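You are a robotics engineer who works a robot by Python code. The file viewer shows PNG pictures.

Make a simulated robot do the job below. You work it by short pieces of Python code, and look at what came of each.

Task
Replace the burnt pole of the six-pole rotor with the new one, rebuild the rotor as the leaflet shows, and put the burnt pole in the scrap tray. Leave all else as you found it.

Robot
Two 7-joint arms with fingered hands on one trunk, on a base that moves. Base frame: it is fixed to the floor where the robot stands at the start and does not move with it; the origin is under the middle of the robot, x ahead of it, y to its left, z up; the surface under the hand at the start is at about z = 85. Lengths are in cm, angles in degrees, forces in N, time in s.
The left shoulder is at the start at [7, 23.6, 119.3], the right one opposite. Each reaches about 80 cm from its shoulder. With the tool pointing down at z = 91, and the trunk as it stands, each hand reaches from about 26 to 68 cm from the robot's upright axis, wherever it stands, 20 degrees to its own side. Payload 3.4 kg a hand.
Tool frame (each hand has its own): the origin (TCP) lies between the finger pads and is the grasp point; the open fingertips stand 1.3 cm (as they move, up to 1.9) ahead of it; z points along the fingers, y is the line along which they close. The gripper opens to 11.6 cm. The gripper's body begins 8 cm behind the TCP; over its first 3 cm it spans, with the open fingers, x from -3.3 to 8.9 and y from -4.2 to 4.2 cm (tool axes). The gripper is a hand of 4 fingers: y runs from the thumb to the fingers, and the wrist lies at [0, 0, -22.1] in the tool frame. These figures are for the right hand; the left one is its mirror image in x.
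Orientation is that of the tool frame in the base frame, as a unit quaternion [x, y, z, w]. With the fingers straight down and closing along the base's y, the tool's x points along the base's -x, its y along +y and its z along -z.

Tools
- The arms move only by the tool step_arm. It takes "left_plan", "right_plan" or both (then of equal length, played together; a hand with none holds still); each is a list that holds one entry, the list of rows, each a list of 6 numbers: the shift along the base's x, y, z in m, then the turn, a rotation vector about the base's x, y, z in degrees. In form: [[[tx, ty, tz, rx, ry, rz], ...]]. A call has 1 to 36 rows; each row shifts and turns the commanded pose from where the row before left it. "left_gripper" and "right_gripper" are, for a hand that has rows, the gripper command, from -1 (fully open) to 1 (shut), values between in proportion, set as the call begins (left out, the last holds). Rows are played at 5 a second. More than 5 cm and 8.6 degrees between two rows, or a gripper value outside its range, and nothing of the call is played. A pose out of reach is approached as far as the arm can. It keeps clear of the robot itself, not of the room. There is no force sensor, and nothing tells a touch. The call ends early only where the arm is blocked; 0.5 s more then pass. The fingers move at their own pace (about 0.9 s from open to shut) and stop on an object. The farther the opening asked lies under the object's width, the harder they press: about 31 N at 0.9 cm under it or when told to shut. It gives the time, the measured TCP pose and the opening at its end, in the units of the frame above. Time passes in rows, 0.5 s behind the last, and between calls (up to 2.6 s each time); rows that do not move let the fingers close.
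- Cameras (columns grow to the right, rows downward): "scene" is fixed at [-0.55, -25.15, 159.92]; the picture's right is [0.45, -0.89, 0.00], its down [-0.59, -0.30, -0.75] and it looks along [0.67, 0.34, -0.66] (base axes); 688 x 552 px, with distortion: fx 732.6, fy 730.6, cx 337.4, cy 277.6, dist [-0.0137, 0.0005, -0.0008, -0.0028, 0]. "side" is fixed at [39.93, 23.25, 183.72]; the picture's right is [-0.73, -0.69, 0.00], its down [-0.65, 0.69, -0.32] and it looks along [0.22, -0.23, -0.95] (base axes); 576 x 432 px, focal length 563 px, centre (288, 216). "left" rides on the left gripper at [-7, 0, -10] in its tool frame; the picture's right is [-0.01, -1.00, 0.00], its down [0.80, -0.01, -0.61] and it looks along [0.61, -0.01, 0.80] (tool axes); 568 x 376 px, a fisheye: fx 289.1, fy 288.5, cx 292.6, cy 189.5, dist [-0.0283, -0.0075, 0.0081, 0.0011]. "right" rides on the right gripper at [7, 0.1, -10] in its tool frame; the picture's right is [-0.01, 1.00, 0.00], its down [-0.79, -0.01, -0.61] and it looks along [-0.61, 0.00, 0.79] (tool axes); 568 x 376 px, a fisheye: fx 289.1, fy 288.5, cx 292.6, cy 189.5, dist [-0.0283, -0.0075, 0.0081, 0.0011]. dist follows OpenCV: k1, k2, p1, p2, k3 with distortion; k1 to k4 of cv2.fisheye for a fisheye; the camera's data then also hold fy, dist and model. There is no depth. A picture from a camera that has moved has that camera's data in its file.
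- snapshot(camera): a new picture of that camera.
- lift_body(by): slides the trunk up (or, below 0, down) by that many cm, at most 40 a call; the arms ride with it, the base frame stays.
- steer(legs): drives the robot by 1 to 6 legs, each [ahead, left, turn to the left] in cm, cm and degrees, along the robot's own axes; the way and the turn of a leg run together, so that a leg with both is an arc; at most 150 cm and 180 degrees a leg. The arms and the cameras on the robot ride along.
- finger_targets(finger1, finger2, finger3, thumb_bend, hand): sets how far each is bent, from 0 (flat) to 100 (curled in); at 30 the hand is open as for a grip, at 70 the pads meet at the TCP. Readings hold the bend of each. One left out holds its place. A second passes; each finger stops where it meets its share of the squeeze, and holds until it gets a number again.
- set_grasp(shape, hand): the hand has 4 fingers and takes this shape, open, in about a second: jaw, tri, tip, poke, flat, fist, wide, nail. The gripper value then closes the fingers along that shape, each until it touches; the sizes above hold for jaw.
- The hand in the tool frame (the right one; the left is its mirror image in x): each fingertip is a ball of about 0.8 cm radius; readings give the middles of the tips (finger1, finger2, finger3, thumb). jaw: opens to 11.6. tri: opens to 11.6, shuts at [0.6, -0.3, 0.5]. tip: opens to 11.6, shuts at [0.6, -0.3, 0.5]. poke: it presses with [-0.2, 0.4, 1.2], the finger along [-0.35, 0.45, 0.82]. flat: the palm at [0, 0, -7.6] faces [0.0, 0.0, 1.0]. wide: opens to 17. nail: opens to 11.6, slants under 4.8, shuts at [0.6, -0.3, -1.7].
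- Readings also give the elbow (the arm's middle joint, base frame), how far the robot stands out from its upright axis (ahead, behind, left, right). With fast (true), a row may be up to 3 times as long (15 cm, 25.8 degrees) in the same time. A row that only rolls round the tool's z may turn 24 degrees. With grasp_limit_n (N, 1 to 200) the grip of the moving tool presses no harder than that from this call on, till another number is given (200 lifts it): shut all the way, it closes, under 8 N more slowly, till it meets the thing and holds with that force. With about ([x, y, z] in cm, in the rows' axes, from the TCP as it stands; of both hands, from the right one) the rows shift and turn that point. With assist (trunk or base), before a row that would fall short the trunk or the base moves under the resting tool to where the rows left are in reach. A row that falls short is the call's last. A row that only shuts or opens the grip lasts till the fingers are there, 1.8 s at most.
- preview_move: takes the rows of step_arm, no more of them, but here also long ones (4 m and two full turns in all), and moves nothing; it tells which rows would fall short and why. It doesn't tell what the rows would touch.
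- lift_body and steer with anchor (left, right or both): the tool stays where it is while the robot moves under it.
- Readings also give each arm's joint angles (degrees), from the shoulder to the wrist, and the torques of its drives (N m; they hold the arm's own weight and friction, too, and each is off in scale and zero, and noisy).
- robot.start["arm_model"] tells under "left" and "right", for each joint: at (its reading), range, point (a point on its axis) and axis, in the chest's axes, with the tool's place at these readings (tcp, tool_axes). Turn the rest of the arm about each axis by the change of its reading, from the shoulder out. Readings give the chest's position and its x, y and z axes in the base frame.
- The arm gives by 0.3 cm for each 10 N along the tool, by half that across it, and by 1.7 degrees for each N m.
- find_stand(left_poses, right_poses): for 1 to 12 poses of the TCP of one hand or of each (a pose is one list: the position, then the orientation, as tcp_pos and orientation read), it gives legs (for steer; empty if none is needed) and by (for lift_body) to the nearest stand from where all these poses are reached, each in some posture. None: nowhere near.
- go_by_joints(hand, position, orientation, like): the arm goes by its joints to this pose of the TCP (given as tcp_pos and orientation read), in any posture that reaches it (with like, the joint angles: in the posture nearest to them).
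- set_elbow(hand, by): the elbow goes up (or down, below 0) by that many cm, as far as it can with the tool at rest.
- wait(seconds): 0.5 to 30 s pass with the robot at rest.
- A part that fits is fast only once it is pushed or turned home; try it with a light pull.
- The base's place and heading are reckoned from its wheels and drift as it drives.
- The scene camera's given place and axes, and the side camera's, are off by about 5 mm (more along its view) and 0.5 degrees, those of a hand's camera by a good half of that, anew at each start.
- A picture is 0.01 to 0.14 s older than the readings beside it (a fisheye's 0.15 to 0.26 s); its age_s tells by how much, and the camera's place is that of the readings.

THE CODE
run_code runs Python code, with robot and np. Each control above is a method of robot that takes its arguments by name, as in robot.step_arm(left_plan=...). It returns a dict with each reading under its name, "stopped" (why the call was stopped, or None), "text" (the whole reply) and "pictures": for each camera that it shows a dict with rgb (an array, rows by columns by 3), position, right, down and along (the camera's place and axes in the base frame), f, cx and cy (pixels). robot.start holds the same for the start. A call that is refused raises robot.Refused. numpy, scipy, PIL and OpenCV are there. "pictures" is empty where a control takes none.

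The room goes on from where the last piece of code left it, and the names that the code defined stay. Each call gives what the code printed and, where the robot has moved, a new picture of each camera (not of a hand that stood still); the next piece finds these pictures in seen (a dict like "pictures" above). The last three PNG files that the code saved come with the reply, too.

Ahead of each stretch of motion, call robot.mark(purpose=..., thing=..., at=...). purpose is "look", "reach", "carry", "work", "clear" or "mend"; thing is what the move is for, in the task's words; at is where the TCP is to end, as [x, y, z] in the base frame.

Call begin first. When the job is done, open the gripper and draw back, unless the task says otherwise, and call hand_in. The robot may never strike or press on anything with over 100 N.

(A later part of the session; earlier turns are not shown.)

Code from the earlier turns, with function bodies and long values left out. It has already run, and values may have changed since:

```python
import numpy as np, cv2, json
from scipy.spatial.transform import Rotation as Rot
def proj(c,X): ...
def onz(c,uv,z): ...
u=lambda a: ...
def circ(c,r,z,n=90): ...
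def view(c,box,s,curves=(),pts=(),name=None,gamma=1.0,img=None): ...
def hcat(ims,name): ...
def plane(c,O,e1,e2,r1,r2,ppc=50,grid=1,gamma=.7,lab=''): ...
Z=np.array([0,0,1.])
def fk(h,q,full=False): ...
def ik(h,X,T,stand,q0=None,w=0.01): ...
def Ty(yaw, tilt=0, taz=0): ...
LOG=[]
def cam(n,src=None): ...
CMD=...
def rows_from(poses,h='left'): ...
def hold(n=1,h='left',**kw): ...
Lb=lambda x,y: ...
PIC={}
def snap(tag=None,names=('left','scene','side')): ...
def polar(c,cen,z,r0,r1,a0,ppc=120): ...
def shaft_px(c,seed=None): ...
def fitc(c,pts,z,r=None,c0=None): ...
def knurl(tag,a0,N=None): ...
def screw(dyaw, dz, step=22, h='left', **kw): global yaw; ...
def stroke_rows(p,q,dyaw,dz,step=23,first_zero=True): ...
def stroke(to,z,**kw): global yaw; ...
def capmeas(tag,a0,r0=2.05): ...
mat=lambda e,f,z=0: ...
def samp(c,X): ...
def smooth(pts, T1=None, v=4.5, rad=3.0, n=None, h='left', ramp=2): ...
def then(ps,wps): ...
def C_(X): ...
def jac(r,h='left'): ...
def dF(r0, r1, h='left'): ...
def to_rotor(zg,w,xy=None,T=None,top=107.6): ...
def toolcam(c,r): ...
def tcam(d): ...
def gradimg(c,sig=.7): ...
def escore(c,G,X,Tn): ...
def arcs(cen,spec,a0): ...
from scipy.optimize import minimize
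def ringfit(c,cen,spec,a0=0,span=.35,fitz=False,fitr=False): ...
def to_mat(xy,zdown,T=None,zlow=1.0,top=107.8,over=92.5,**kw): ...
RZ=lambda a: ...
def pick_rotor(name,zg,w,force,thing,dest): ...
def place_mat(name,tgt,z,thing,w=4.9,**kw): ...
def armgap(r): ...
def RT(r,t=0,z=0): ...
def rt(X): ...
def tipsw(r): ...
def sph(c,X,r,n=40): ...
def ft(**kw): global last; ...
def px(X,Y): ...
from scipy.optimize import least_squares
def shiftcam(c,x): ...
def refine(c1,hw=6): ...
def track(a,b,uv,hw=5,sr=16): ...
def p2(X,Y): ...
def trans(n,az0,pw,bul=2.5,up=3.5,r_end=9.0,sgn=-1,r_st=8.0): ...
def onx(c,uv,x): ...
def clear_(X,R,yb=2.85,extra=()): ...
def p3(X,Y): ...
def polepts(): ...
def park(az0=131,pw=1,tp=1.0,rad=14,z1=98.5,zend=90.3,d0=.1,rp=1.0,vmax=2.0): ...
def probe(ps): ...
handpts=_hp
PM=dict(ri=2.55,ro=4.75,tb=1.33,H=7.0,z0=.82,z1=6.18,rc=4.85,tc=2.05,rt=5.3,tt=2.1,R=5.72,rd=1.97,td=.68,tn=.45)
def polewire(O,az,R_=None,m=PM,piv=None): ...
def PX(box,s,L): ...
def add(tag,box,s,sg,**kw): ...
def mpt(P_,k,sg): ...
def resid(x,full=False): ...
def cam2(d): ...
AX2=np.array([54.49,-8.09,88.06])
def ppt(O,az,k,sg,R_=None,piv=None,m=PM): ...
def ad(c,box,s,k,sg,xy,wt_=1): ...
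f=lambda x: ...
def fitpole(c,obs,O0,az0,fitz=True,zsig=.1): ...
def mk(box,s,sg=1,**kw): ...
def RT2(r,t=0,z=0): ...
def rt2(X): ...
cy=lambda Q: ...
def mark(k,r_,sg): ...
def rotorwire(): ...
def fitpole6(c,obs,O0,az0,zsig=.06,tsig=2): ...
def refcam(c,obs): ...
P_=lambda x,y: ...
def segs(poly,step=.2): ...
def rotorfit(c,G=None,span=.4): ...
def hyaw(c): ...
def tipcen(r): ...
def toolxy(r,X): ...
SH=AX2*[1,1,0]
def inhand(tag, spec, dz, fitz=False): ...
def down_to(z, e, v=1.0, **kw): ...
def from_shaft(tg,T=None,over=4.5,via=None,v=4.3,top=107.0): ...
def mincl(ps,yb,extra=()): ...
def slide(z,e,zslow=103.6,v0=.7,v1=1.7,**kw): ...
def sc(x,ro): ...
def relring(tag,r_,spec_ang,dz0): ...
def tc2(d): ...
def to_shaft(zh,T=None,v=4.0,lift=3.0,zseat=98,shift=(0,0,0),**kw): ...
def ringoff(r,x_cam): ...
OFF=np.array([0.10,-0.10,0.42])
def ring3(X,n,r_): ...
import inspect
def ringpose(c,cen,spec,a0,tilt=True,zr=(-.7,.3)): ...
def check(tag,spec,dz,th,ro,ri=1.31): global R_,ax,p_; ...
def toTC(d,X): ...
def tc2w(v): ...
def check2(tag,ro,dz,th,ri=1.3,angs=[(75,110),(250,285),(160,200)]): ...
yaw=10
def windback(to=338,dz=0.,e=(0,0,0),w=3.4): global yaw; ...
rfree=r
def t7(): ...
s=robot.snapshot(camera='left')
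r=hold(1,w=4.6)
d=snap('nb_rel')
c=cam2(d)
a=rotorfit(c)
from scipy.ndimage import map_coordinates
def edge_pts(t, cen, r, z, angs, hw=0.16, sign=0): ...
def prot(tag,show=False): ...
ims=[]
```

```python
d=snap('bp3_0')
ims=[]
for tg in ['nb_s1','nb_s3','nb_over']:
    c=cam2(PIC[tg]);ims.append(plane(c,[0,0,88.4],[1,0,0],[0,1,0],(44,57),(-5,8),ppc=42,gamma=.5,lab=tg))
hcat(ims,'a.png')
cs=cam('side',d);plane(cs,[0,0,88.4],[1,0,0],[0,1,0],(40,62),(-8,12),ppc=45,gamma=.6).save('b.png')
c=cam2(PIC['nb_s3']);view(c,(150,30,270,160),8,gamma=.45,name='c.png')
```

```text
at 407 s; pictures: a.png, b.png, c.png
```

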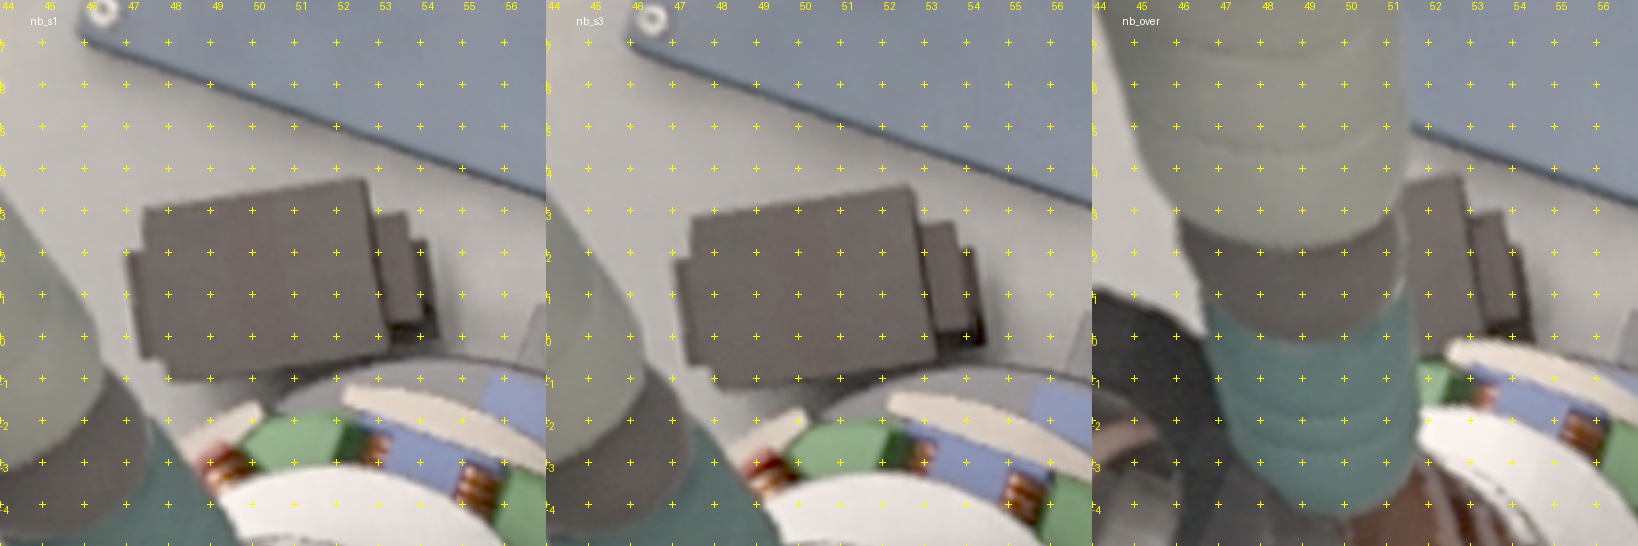

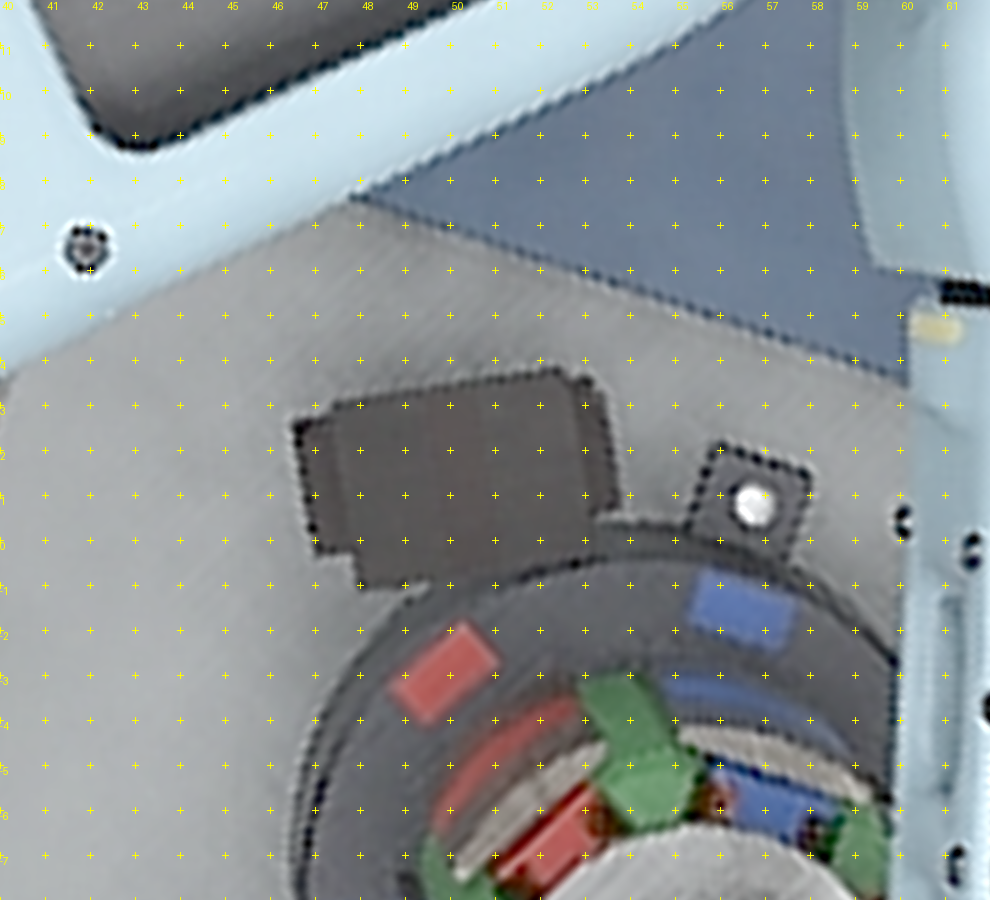

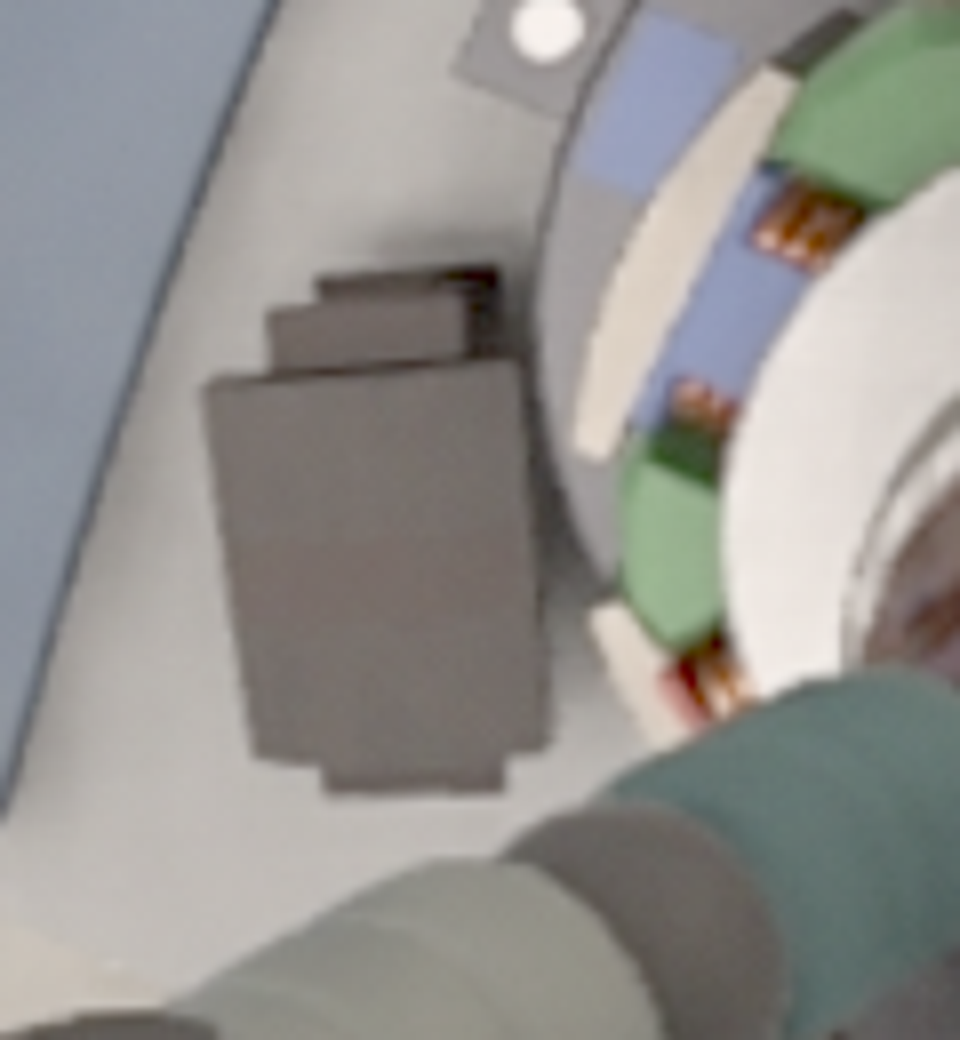

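```python
print(PM)
for i,L in list(enumerate(LOG))[88:122]:
    r_=L[3];print(i,r_['time'],r_['left_tcp_pos'],r_['left_shape'],'w',r_['left_gripper_width'],r_['left_bend'],np.array(r_['left_fingertips']).round(1).tolist())
hcat([view(cam2(PIC[t]),(190,70,410,260),3.6,gamma=.5) for t in ['bp_pre','np_up']],'a.png')
hcat([view(cam2(PIC[t]),(190,70,410,260),3.6,gamma=.5) for t in ['np_hover','bp_h3']],'b.png')
```

```text
{'ri': 2.8, 'ro': 4.92, 'tb': 1.3, 'H': 6.88, 'z0': 0.87, 'z1': 6.02, 'rc': 4.93, 'tc': 2.05, 'rt': 5.3, 'tt': 2.09, 'R': 5.7, 'rd': 2.2, 'td': 0.68, 'tn': 0.45}
88 191.8 [43.97, -23.25, 86.59] jaw w 3.41 [59.0, 59.0, 59.0, 58.0] [[-1.9, 2.5, 0.4], [1.8, 2.4, 0.4], [2.0, -2.4, 0.4], [-1.9, -2.4, 0.5]]
89 192.7 [43.95, -23.03, 86.48] jaw w 3.41 [59.0, 59.0, 59.0, 58.0] [[-1.9, 2.5, 0.4], [1.8, 2.4, 0.4], [2.0, -2.4, 0.4], [-1.9, -2.4, 0.5]]
90 193.5 [44.16, -23.09, 86.62] jaw w 5.07 [53.0, 53.0, 53.0, 52.0] [[-1.9, 3.3, 0.3], [1.8, 3.2, 0.4], [1.9, -3.3, 0.5], [-1.9, -3.3, 0.4]]
91 196.9 [54.71, -8.09, 101.06] jaw w 5.24 [52.0, 52.0, 52.0, 52.0] [[-2.0, 3.5, 0.5], [1.9, 3.4, 0.4], [1.9, -3.4, 0.4], [-1.8, -3.4, 0.4]]
92 198.4 [54.56, -8.18, 97.19] jaw w 2.83 [60.0, 61.0, 60.0, 60.0] [[-1.9, 2.3, 0.5], [1.9, 2.1, 0.3], [1.9, -2.2, 0.6], [-1.8, -2.2, 0.5]]
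93 199.7 [54.53, -8.17, 97.21] jaw w 1.9 [63.0, 65.0, 66.0, 63.0] [[-1.9, 1.8, 0.5], [1.9, 1.5, 0.5], [1.9, -1.4, 0.4], [-1.9, -1.7, 0.4]]
94 200.7 [54.63, -8.26, 97.99] jaw w 1.88 [63.0, 65.0, 66.0, 63.0] [[-1.9, 1.8, 0.5], [1.9, 1.5, 0.5], [1.9, -1.4, 0.4], [-1.9, -1.7, 0.4]]
95 205.2 [59.45, 38.54, 89.89] jaw w 1.8 [65.0, 66.0, 67.0, 64.0] [[-1.9, 1.7, 0.4], [1.9, 1.4, 0.3], [1.9, -1.3, 0.4], [-1.9, -1.5, 0.3]]
96 206.6 [59.61, 38.36, 87.78] jaw w 1.8 [65.0, 66.0, 67.0, 64.0] [[-1.9, 1.7, 0.4], [1.9, 1.4, 0.3], [1.9, -1.3, 0.4], [-1.9, -1.5, 0.3]]
97 208.1 [59.75, 38.34, 88.14] jaw w 4.06 [56.0, 56.0, 56.0, 56.0] [[-1.9, 2.9, 0.5], [1.9, 2.9, 0.4], [1.9, -2.7, 0.4], [-1.9, -2.8, 0.5]]
98 210.5 [51.32, 11.84, 97.47] jaw w 5.19 [52.0, 53.0, 52.0, 52.0] [[-1.9, 3.4, 0.5], [1.9, 3.3, 0.4], [1.9, -3.4, 0.4], [-1.9, -3.4, 0.5]]
99 213.0 [49.63, -2.61, 96.83] jaw w 5.19 [52.0, 53.0, 52.0, 52.0] [[-1.9, 3.4, 0.5], [1.9, 3.3, 0.4], [1.9, -3.4, 0.4], [-1.9, -3.4, 0.5]]
100 214.3 [49.53, -2.71, 93.13] jaw w 5.19 [52.0, 53.0, 52.0, 52.0] [[-1.9, 3.4, 0.5], [1.9, 3.3, 0.4], [1.9, -3.4, 0.4], [-1.9, -3.4, 0.5]]
101 215.3 [49.55, -2.66, 93.19] fingers w 5.28 [52.0, 57.0, 55.0, 52.0] [[-1.9, 3.4, 0.5], [1.9, 2.6, 0.9], [1.9, -2.8, 0.9], [-1.9, -3.4, 0.5]]
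102 216.3 [49.64, -2.73, 93.79] fingers w 5.28 [52.0, 56.0, 55.0, 52.0] [[-1.9, 3.4, 0.5], [1.9, 2.6, 0.9], [1.9, -2.8, 0.9], [-1.9, -3.4, 0.5]]
103 217.9 [49.46, -2.72, 90.06] jaw w 5.32 [52.0, 52.0, 52.0, 52.0] [[-1.9, 3.4, 0.5], [2.0, 3.4, 0.5], [1.9, -3.4, 0.6], [-1.9, -3.5, 0.5]]
104 219.6 [49.12, -2.5, 90.09] jaw w 2.07 [63.0, 56.0, 58.0, 63.0] [[-1.9, 1.8, 0.6], [1.8, 2.8, 0.7], [1.9, -2.5, 0.7], [-1.9, -1.8, 0.5]]
105 225.9 [49.49, -2.63, 91.34] jaw w 3.76 [56.0, 57.0, 57.0, 57.0] [[-1.9, 2.8, 0.5], [1.9, 2.8, 0.4], [1.9, -2.7, 0.5], [-1.9, -2.8, 0.5]]
106 226.8 [50.13, -3.16, 91.5] jaw w 3.76 [56.0, 57.0, 57.0, 57.0] [[-1.9, 2.8, 0.5], [1.9, 2.8, 0.4], [1.9, -2.7, 0.5], [-1.9, -2.8, 0.5]]
107 227.9 [49.99, -3.17, 91.44] jaw w 2.49 [62.0, 62.0, 62.0, 60.0] [[-2.0, 1.9, 0.5], [1.9, 1.9, 0.5], [2.0, -2.0, 0.5], [-1.9, -2.1, 0.4]]
108 229.1 [50.07, -3.1, 92.59] jaw w 2.5 [62.0, 62.0, 62.0, 60.0] [[-2.0, 1.9, 0.5], [1.9, 1.9, 0.5], [2.0, -2.0, 0.5], [-1.9, -2.1, 0.4]]
109 231.1 [50.34, -3.14, 99.12] jaw w 2.5 [62.0, 62.0, 62.0, 60.0] [[-2.0, 1.9, 0.5], [1.9, 1.9, 0.5], [2.0, -2.0, 0.5], [-1.9, -2.1, 0.4]]
110 237.7 [68.37, -6.26, 89.47] jaw w 1.57 [64.0, 65.0, 65.0, 65.0] [[-1.9, 1.6, 0.5], [2.0, 1.7, 0.5], [1.9, -1.6, 0.3], [-1.9, -1.6, 0.6]]
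111 240.4 [65.63, 11.6, 95.38] jaw w 4.27 [55.0, 55.0, 55.0, 55.0] [[-1.9, 3.0, 0.5], [1.9, 2.8, 0.5], [1.8, -3.1, 0.5], [-1.9, -3.0, 0.5]]
112 241.4 [65.68, 11.83, 92.55] jaw w 4.27 [55.0, 55.0, 55.0, 55.0] [[-1.9, 3.0, 0.5], [1.9, 2.8, 0.5], [1.8, -3.1, 0.5], [-1.9, -3.0, 0.5]]
113 242.3 [65.7, 11.83, 92.55] fingers w 4.39 [55.0, 63.0, 62.0, 55.0] [[-1.9, 3.0, 0.5], [1.9, 1.8, 0.4], [1.9, -1.9, 0.5], [-1.9, -3.0, 0.5]]
114 243.5 [65.81, 11.71, 94.42] fingers w 4.39 [55.0, 63.0, 62.0, 55.0] [[-1.9, 3.0, 0.5], [1.9, 1.8, 0.4], [1.9, -1.9, 0.5], [-1.9, -3.0, 0.5]]
115 246.6 [50.21, -3.36, 102.31] fingers w 4.39 [55.0, 63.0, 62.0, 55.0] [[-1.9, 3.0, 0.5], [1.9, 1.8, 0.4], [1.9, -1.9, 0.5], [-1.9, -3.0, 0.5]]
116 248.0 [50.18, -3.64, 100.38] fingers w 4.39 [55.0, 63.0, 62.0, 55.0] [[-1.9, 3.0, 0.5], [1.9, 1.8, 0.4], [1.9, -1.9, 0.5], [-1.9, -3.0, 0.5]]
117 249.2 [50.35, -3.68, 99.34] fingers w 4.39 [55.0, 63.0, 62.0, 55.0] [[-1.9, 3.0, 0.5], [1.9, 1.8, 0.4], [1.9, -1.9, 0.5], [-1.9, -3.0, 0.5]]
118 250.5 [50.34, -3.69, 96.61] fingers w 4.39 [55.0, 63.0, 62.0, 55.0] [[-1.9, 3.0, 0.5], [1.9, 1.8, 0.4], [1.9, -1.9, 0.5], [-1.9, -3.0, 0.5]]
119 251.3 [50.31, -3.7, 96.66] jaw w 3.43 [58.0, 57.0, 58.0, 59.0] [[-1.9, 2.6, 0.5], [1.9, 2.6, 0.5], [1.9, -2.6, 0.5], [-1.9, -2.5, 0.5]]
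120 254.7 [60.01, 38.22, 88.04] jaw w 3.36 [58.0, 58.0, 58.0, 59.0] [[-1.8, 2.6, 0.5], [1.9, 2.5, 0.5], [1.9, -2.5, 0.5], [-1.9, -2.5, 0.5]]
121 255.4 [59.64, 38.37, 88.26] jaw w 3.36 [58.0, 58.0, 58.0, 59.0] [[-1.8, 2.6, 0.5], [1.9, 2.5, 0.5], [1.9, -2.5, 0.5], [-1.9, -2.5, 0.5]]
at 407 s; pictures: a.png, b.png
```

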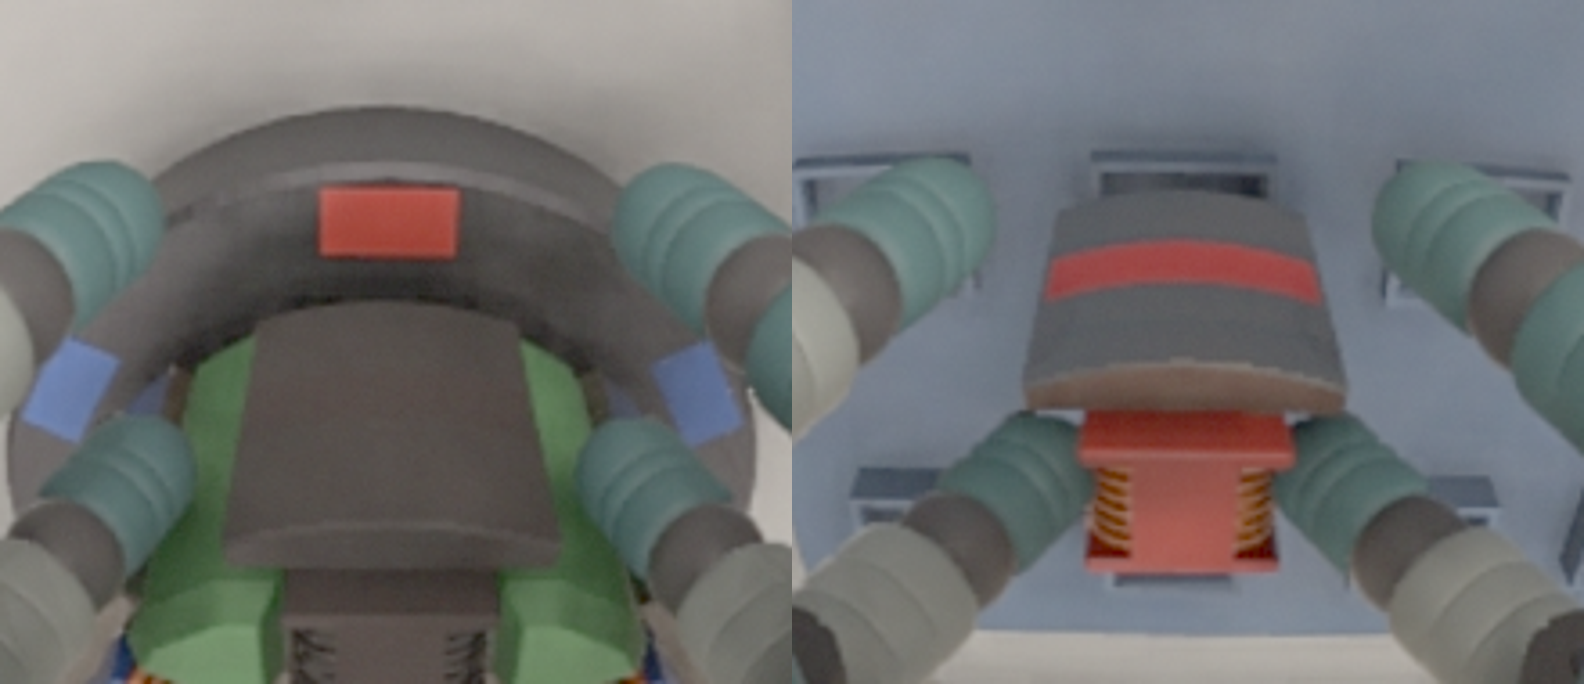

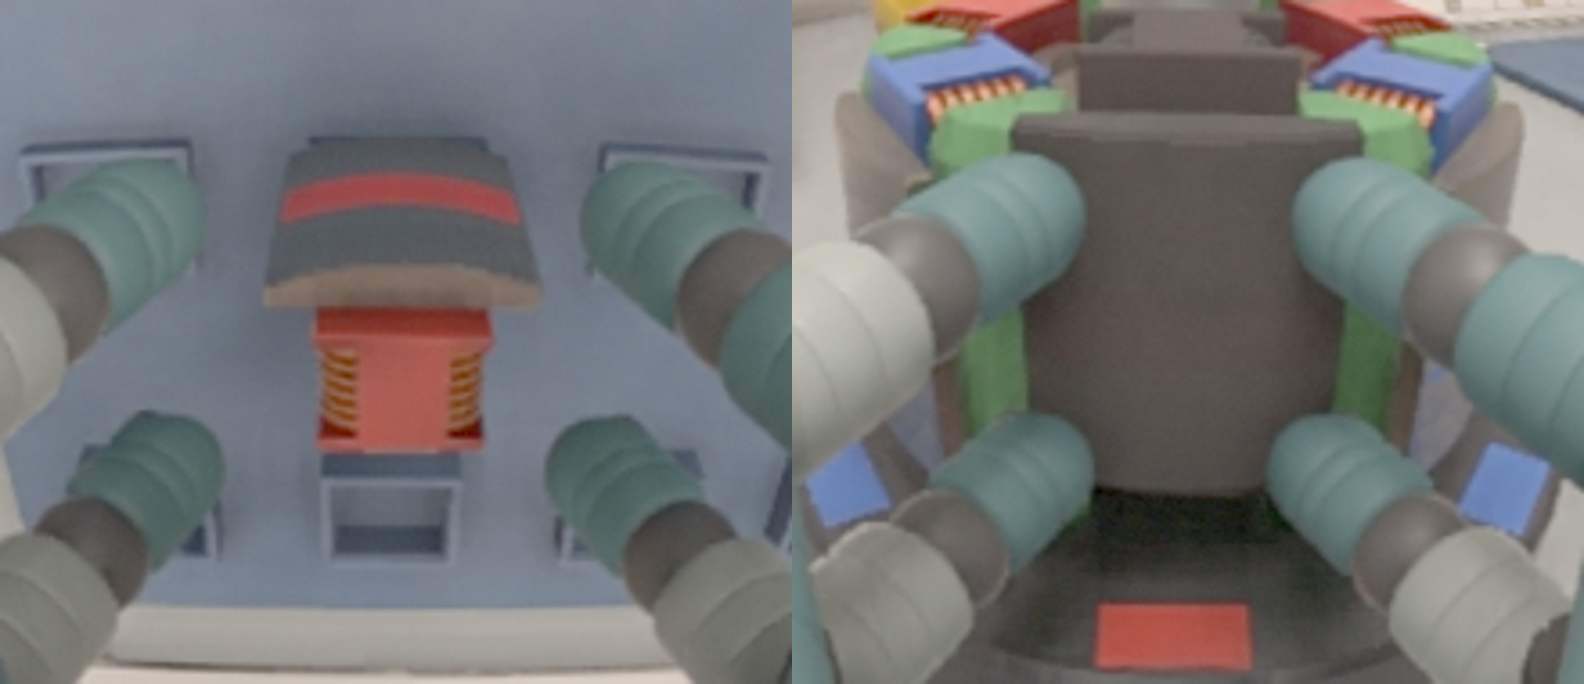

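```python
def lying(x):
    cx,cy,az,z0,rl=x;m=PM;A=u(az);B=u(az+90);Rr=Rot.from_rotvec(np.radians(rl)*A).as_matrix()
    def W(p):
        p=np.array(p,float);return np.array([cx,cy,z0])+(np.outer(p[:,2]-m['H']/2,A)+np.outer(p[:,1],B)+np.outer(p[:,0]-m['rd'],Z))@Rr.T
    a=np.arcsin(m['tt']/m['R']);arc=[[m['R']*np.cos(t),m['R']*np.sin(t)] for t in np.linspace(-a,a,9)]
    C=[W([p+[z] for p in arc]) for z in (m['z0'],m['z1'])]+[W([p+[m['z0']],p+[m['z1']]]) for p in (arc[0],arc[-1])]
    for z,zz in((0,m['z0']),(m['H'],m['z1'])):C.append(W([[m['ro'],-m['tb'],zz],[m['ro'],-m['tb'],z],[m['ro'],m['tb'],z],[m['ro'],m['tb'],zz]]))
    for z in(0,m['H']):C.append(W([[m['ro'],-m['tb'],z],[m['ri'],-m['tb'],z],[m['ri'],m['tb'],z],[m['ro'],m['tb'],z]]))
    return C
def dens(C,st=.15):
    X=[];T=[]
    for c_ in C:
        for a,b in zip(c_[:-1],c_[1:]):
            n=max(1,int(np.linalg.norm(b-a)/st));X+=[a+(b-a)*(i+.5)/n for i in range(n)];T+=[(b-a)/np.linalg.norm(b-a)]*n
    return np.array(X),np.array(T)
cams=[]
for tg in ['nb_s1','nb_s3','nb_s4']:
    c=cam2(PIC[tg]);a=rotorfit(c);cams.append((c,gradimg(c),(a-AX2)*[1,1,0]));print(tg,cams[-1][2].round(2))
cs=cam('side',PIC['bp3_0']);cams.append((cs,gradimg(cs),np.zeros(3)))
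def f(x):
    C=lying(x);s=0
    for i,(c,G,o) in enumerate(cams):
        X,T=dens(C[:6]+([C[7]] if i<3 else []));s-=escore(c,G,X+o,T).mean()*(1 if i<3 else 1.5)
    return s
best=None
for z0 in (85,85.25):
    x0=np.array([50.15,1.4,8.5,z0,0]);s=minimize(f,x0,method='Nelder-Mead',options=dict(initial_simplex=np.vstack([x0,x0+np.diag([.1,.1,1,.1,2])]),xatol=5e-3,fatol=1e-4));print(s.x.round(2),s.fun)
    if best is None or s.fun<best.fun:best=s
BPX=best.x;C=lying(BPX)
i1=view(cams[1][0],(160,45,240,145),8,gamma=.45,curves=[c_+cams[1][2] for c_ in C])
uv=proj(cs,np.array([50.2,1.4,88]))[0];i2=view(cs,(int(uv[0]-35),int(uv[1]-35),int(uv[0]+35),int(uv[1]+35)),11,gamma=.6,curves=C)
hcat([i1,i2],'a.png')
i1=plane(cs,[0,0,88],[1,0,0],[0,1,0],(72,93),(-39,-18),ppc=36,gamma=.8,lab='side')
i2=plane(cam('scene',PIC['bp3_0']),[0,0,88],[1,0,0],[0,1,0],(72,93),(-39,-18),ppc=36,gamma=.8,lab='scene')
hcat([i1,i2],'b.png')
plane(cam2(PIC['nb_rel']),[0,0,88],[1,0,0],[0,1,0],(72,93),(-39,-18),ppc=36,gamma=.7,lab='hand').save('c.png')
```

```text
nb_s1 [-0.05 -0.01 -0.  ]
nb_s3 [-0.04 -0.22 -0.  ]
nb_s4 [ 0.15 -0.15 -0.  ]
[50.34  1.44  8.78 85.09  0.89] -2.3773144521269125
[50.34  1.44  8.78 85.09  0.9 ] -2.377314028312051
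at 407 s; pictures: a.png, b.png, c.png
```

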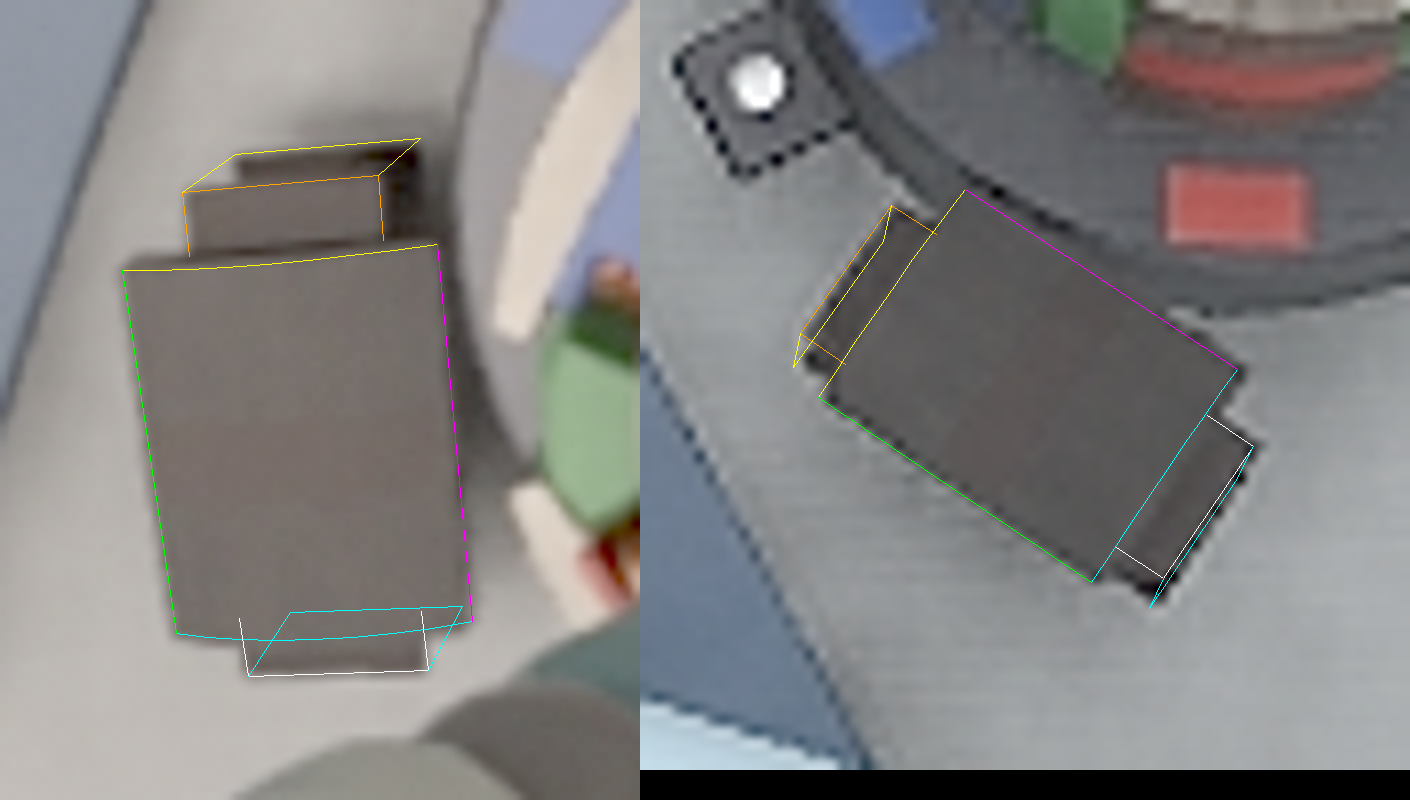

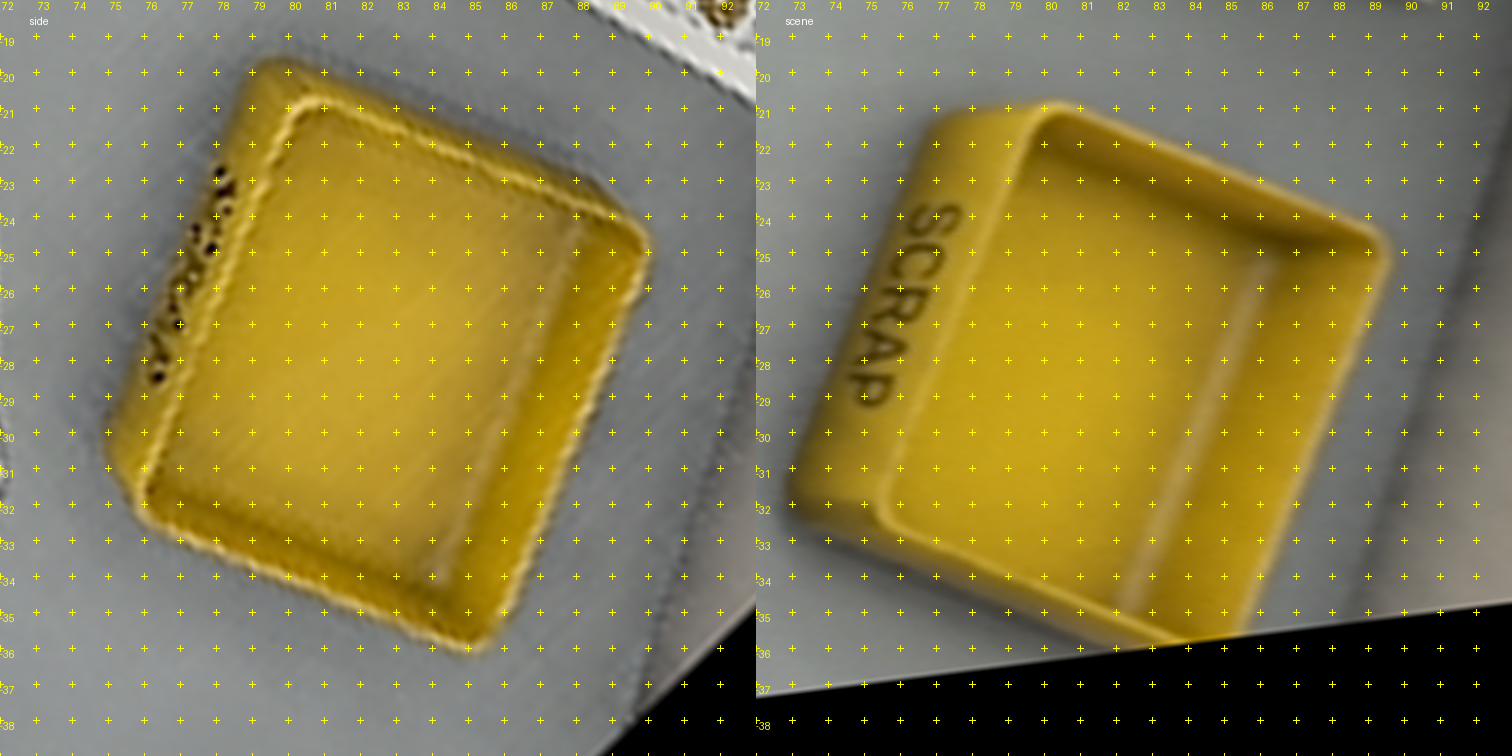

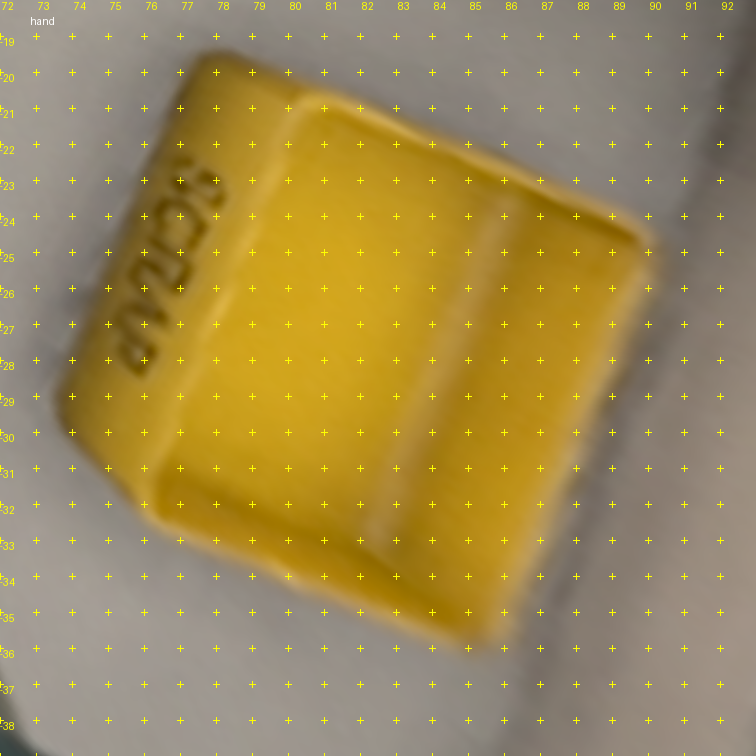

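```python
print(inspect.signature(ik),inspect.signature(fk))
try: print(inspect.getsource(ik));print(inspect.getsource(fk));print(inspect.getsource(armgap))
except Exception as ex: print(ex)
PP=np.array([BPX[0],BPX[1],87.2]);azp=BPX[2]
TG=Ty(azp+270,45,azp+90);TT=Ty(338.5,45,158.5)
pin=np.array([1.9,0,.45])
def tcp_for(P_,T): return P_-T@pin
print(TG.round(2),tcp_for(PP,TG).round(2))
PT=np.array([81.97,-28.05,87.55])
OFF[:]=[-0.05,-0.1,0.45]
p,q=CMD['left']
g=C_(tcp_for(PP,TG));hov=g+np.array([*(u(azp+90)[:2]*1.2),3.4])
pts=[np.r_[p[:2],107.6],np.array([51.5,2.5,105.0]),hov+np.array([-.3,2.0,4.]),hov]
ps=smooth(pts,TG,v=4,rad=[1.5,5,3],ramp=2)
print(len(ps))
def clr(X,R,yb):
    H=handpts(yb);W=X+OFF+H[:,:3]@R.T;rad=H[:,3]
    def cyl(cx,r,z):
        dr=np.linalg.norm(W[:,:2]-np.array(cx)[:2],axis=1)-r;dz=W[:,2]-z
        d=np.where((dr>0)&(dz>0),np.hypot(dr,dz),np.maximum(dr,dz));return float((d-rad).min().round(1))
    return dict(stack=cyl(SH,2.35,104.9),plate=cyl(SH,4.3,96.3),body=cyl(SH,5.75,95),base=cyl(SH,7.8,88.1),low=float((W[:,2]-rad).min().round(1)))
for X,Q in ps+[(g,ps[-1][1])]:print((X+OFF).round(1),clr(X,Q.as_matrix(),5.1))
pv=robot.preview_move(left_plan=[rows_from(ps+[(g,ps[-1][1])],'left')]);print(pv['text'],[k for k in pv])
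```

```text
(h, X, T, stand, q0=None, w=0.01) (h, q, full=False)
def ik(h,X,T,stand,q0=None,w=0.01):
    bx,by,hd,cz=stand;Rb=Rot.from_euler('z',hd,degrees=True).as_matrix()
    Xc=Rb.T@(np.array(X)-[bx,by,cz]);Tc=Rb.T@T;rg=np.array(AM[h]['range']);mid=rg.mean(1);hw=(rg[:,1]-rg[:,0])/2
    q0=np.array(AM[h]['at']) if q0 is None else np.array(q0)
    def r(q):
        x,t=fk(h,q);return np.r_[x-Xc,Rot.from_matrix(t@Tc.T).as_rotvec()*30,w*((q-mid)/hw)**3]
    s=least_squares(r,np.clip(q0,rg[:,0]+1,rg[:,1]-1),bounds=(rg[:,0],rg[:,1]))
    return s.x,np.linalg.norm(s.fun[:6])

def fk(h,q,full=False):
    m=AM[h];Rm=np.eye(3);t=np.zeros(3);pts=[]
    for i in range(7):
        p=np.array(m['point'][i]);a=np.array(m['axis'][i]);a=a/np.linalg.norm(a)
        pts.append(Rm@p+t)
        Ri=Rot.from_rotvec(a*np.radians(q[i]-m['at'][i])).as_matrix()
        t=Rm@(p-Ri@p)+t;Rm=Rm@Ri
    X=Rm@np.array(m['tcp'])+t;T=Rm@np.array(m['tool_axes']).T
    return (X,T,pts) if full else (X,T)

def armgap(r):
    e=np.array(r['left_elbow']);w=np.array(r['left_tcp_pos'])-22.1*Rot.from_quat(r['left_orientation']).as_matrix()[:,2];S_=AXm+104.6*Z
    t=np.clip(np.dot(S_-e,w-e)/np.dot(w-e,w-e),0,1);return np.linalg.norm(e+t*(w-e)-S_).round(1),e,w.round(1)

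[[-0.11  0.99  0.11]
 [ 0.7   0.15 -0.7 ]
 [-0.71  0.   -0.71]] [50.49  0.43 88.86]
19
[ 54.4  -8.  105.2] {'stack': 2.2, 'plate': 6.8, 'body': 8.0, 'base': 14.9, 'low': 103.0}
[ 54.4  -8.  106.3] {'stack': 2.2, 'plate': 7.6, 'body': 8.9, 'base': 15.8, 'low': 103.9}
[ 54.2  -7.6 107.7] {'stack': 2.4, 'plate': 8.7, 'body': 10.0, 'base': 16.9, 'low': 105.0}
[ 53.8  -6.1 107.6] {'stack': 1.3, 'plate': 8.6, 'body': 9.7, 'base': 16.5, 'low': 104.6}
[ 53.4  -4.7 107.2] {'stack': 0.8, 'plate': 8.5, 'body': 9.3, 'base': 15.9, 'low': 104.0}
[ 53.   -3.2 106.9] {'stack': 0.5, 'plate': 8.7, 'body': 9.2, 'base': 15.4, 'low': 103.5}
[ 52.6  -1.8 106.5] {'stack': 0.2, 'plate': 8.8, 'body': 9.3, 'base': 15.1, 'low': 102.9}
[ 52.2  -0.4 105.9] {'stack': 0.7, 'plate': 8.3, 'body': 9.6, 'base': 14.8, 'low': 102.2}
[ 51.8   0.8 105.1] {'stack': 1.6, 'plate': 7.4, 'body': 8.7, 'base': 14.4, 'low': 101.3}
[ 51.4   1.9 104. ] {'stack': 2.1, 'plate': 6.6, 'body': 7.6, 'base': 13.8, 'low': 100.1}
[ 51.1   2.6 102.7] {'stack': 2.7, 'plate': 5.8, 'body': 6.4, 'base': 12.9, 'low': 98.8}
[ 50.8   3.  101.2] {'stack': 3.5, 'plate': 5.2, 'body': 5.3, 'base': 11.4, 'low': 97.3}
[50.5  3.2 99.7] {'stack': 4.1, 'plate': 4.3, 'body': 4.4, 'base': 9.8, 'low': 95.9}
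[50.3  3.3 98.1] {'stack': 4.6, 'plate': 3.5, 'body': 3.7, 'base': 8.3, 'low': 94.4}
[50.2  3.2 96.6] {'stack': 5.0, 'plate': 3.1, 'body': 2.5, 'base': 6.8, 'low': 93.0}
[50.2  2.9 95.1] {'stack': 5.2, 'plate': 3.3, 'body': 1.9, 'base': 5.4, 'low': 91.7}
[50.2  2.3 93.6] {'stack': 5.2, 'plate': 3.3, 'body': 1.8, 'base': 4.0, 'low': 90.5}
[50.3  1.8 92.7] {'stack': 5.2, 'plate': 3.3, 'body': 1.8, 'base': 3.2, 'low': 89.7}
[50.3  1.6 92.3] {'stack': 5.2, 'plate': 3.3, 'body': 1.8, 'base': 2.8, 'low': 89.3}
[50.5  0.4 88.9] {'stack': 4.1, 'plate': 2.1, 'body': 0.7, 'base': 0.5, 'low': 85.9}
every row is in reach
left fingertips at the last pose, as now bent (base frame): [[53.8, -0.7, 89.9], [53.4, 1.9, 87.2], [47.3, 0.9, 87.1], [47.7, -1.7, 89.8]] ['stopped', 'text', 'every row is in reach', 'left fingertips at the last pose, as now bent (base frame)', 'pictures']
at 407 s; pictures: scene, side
```

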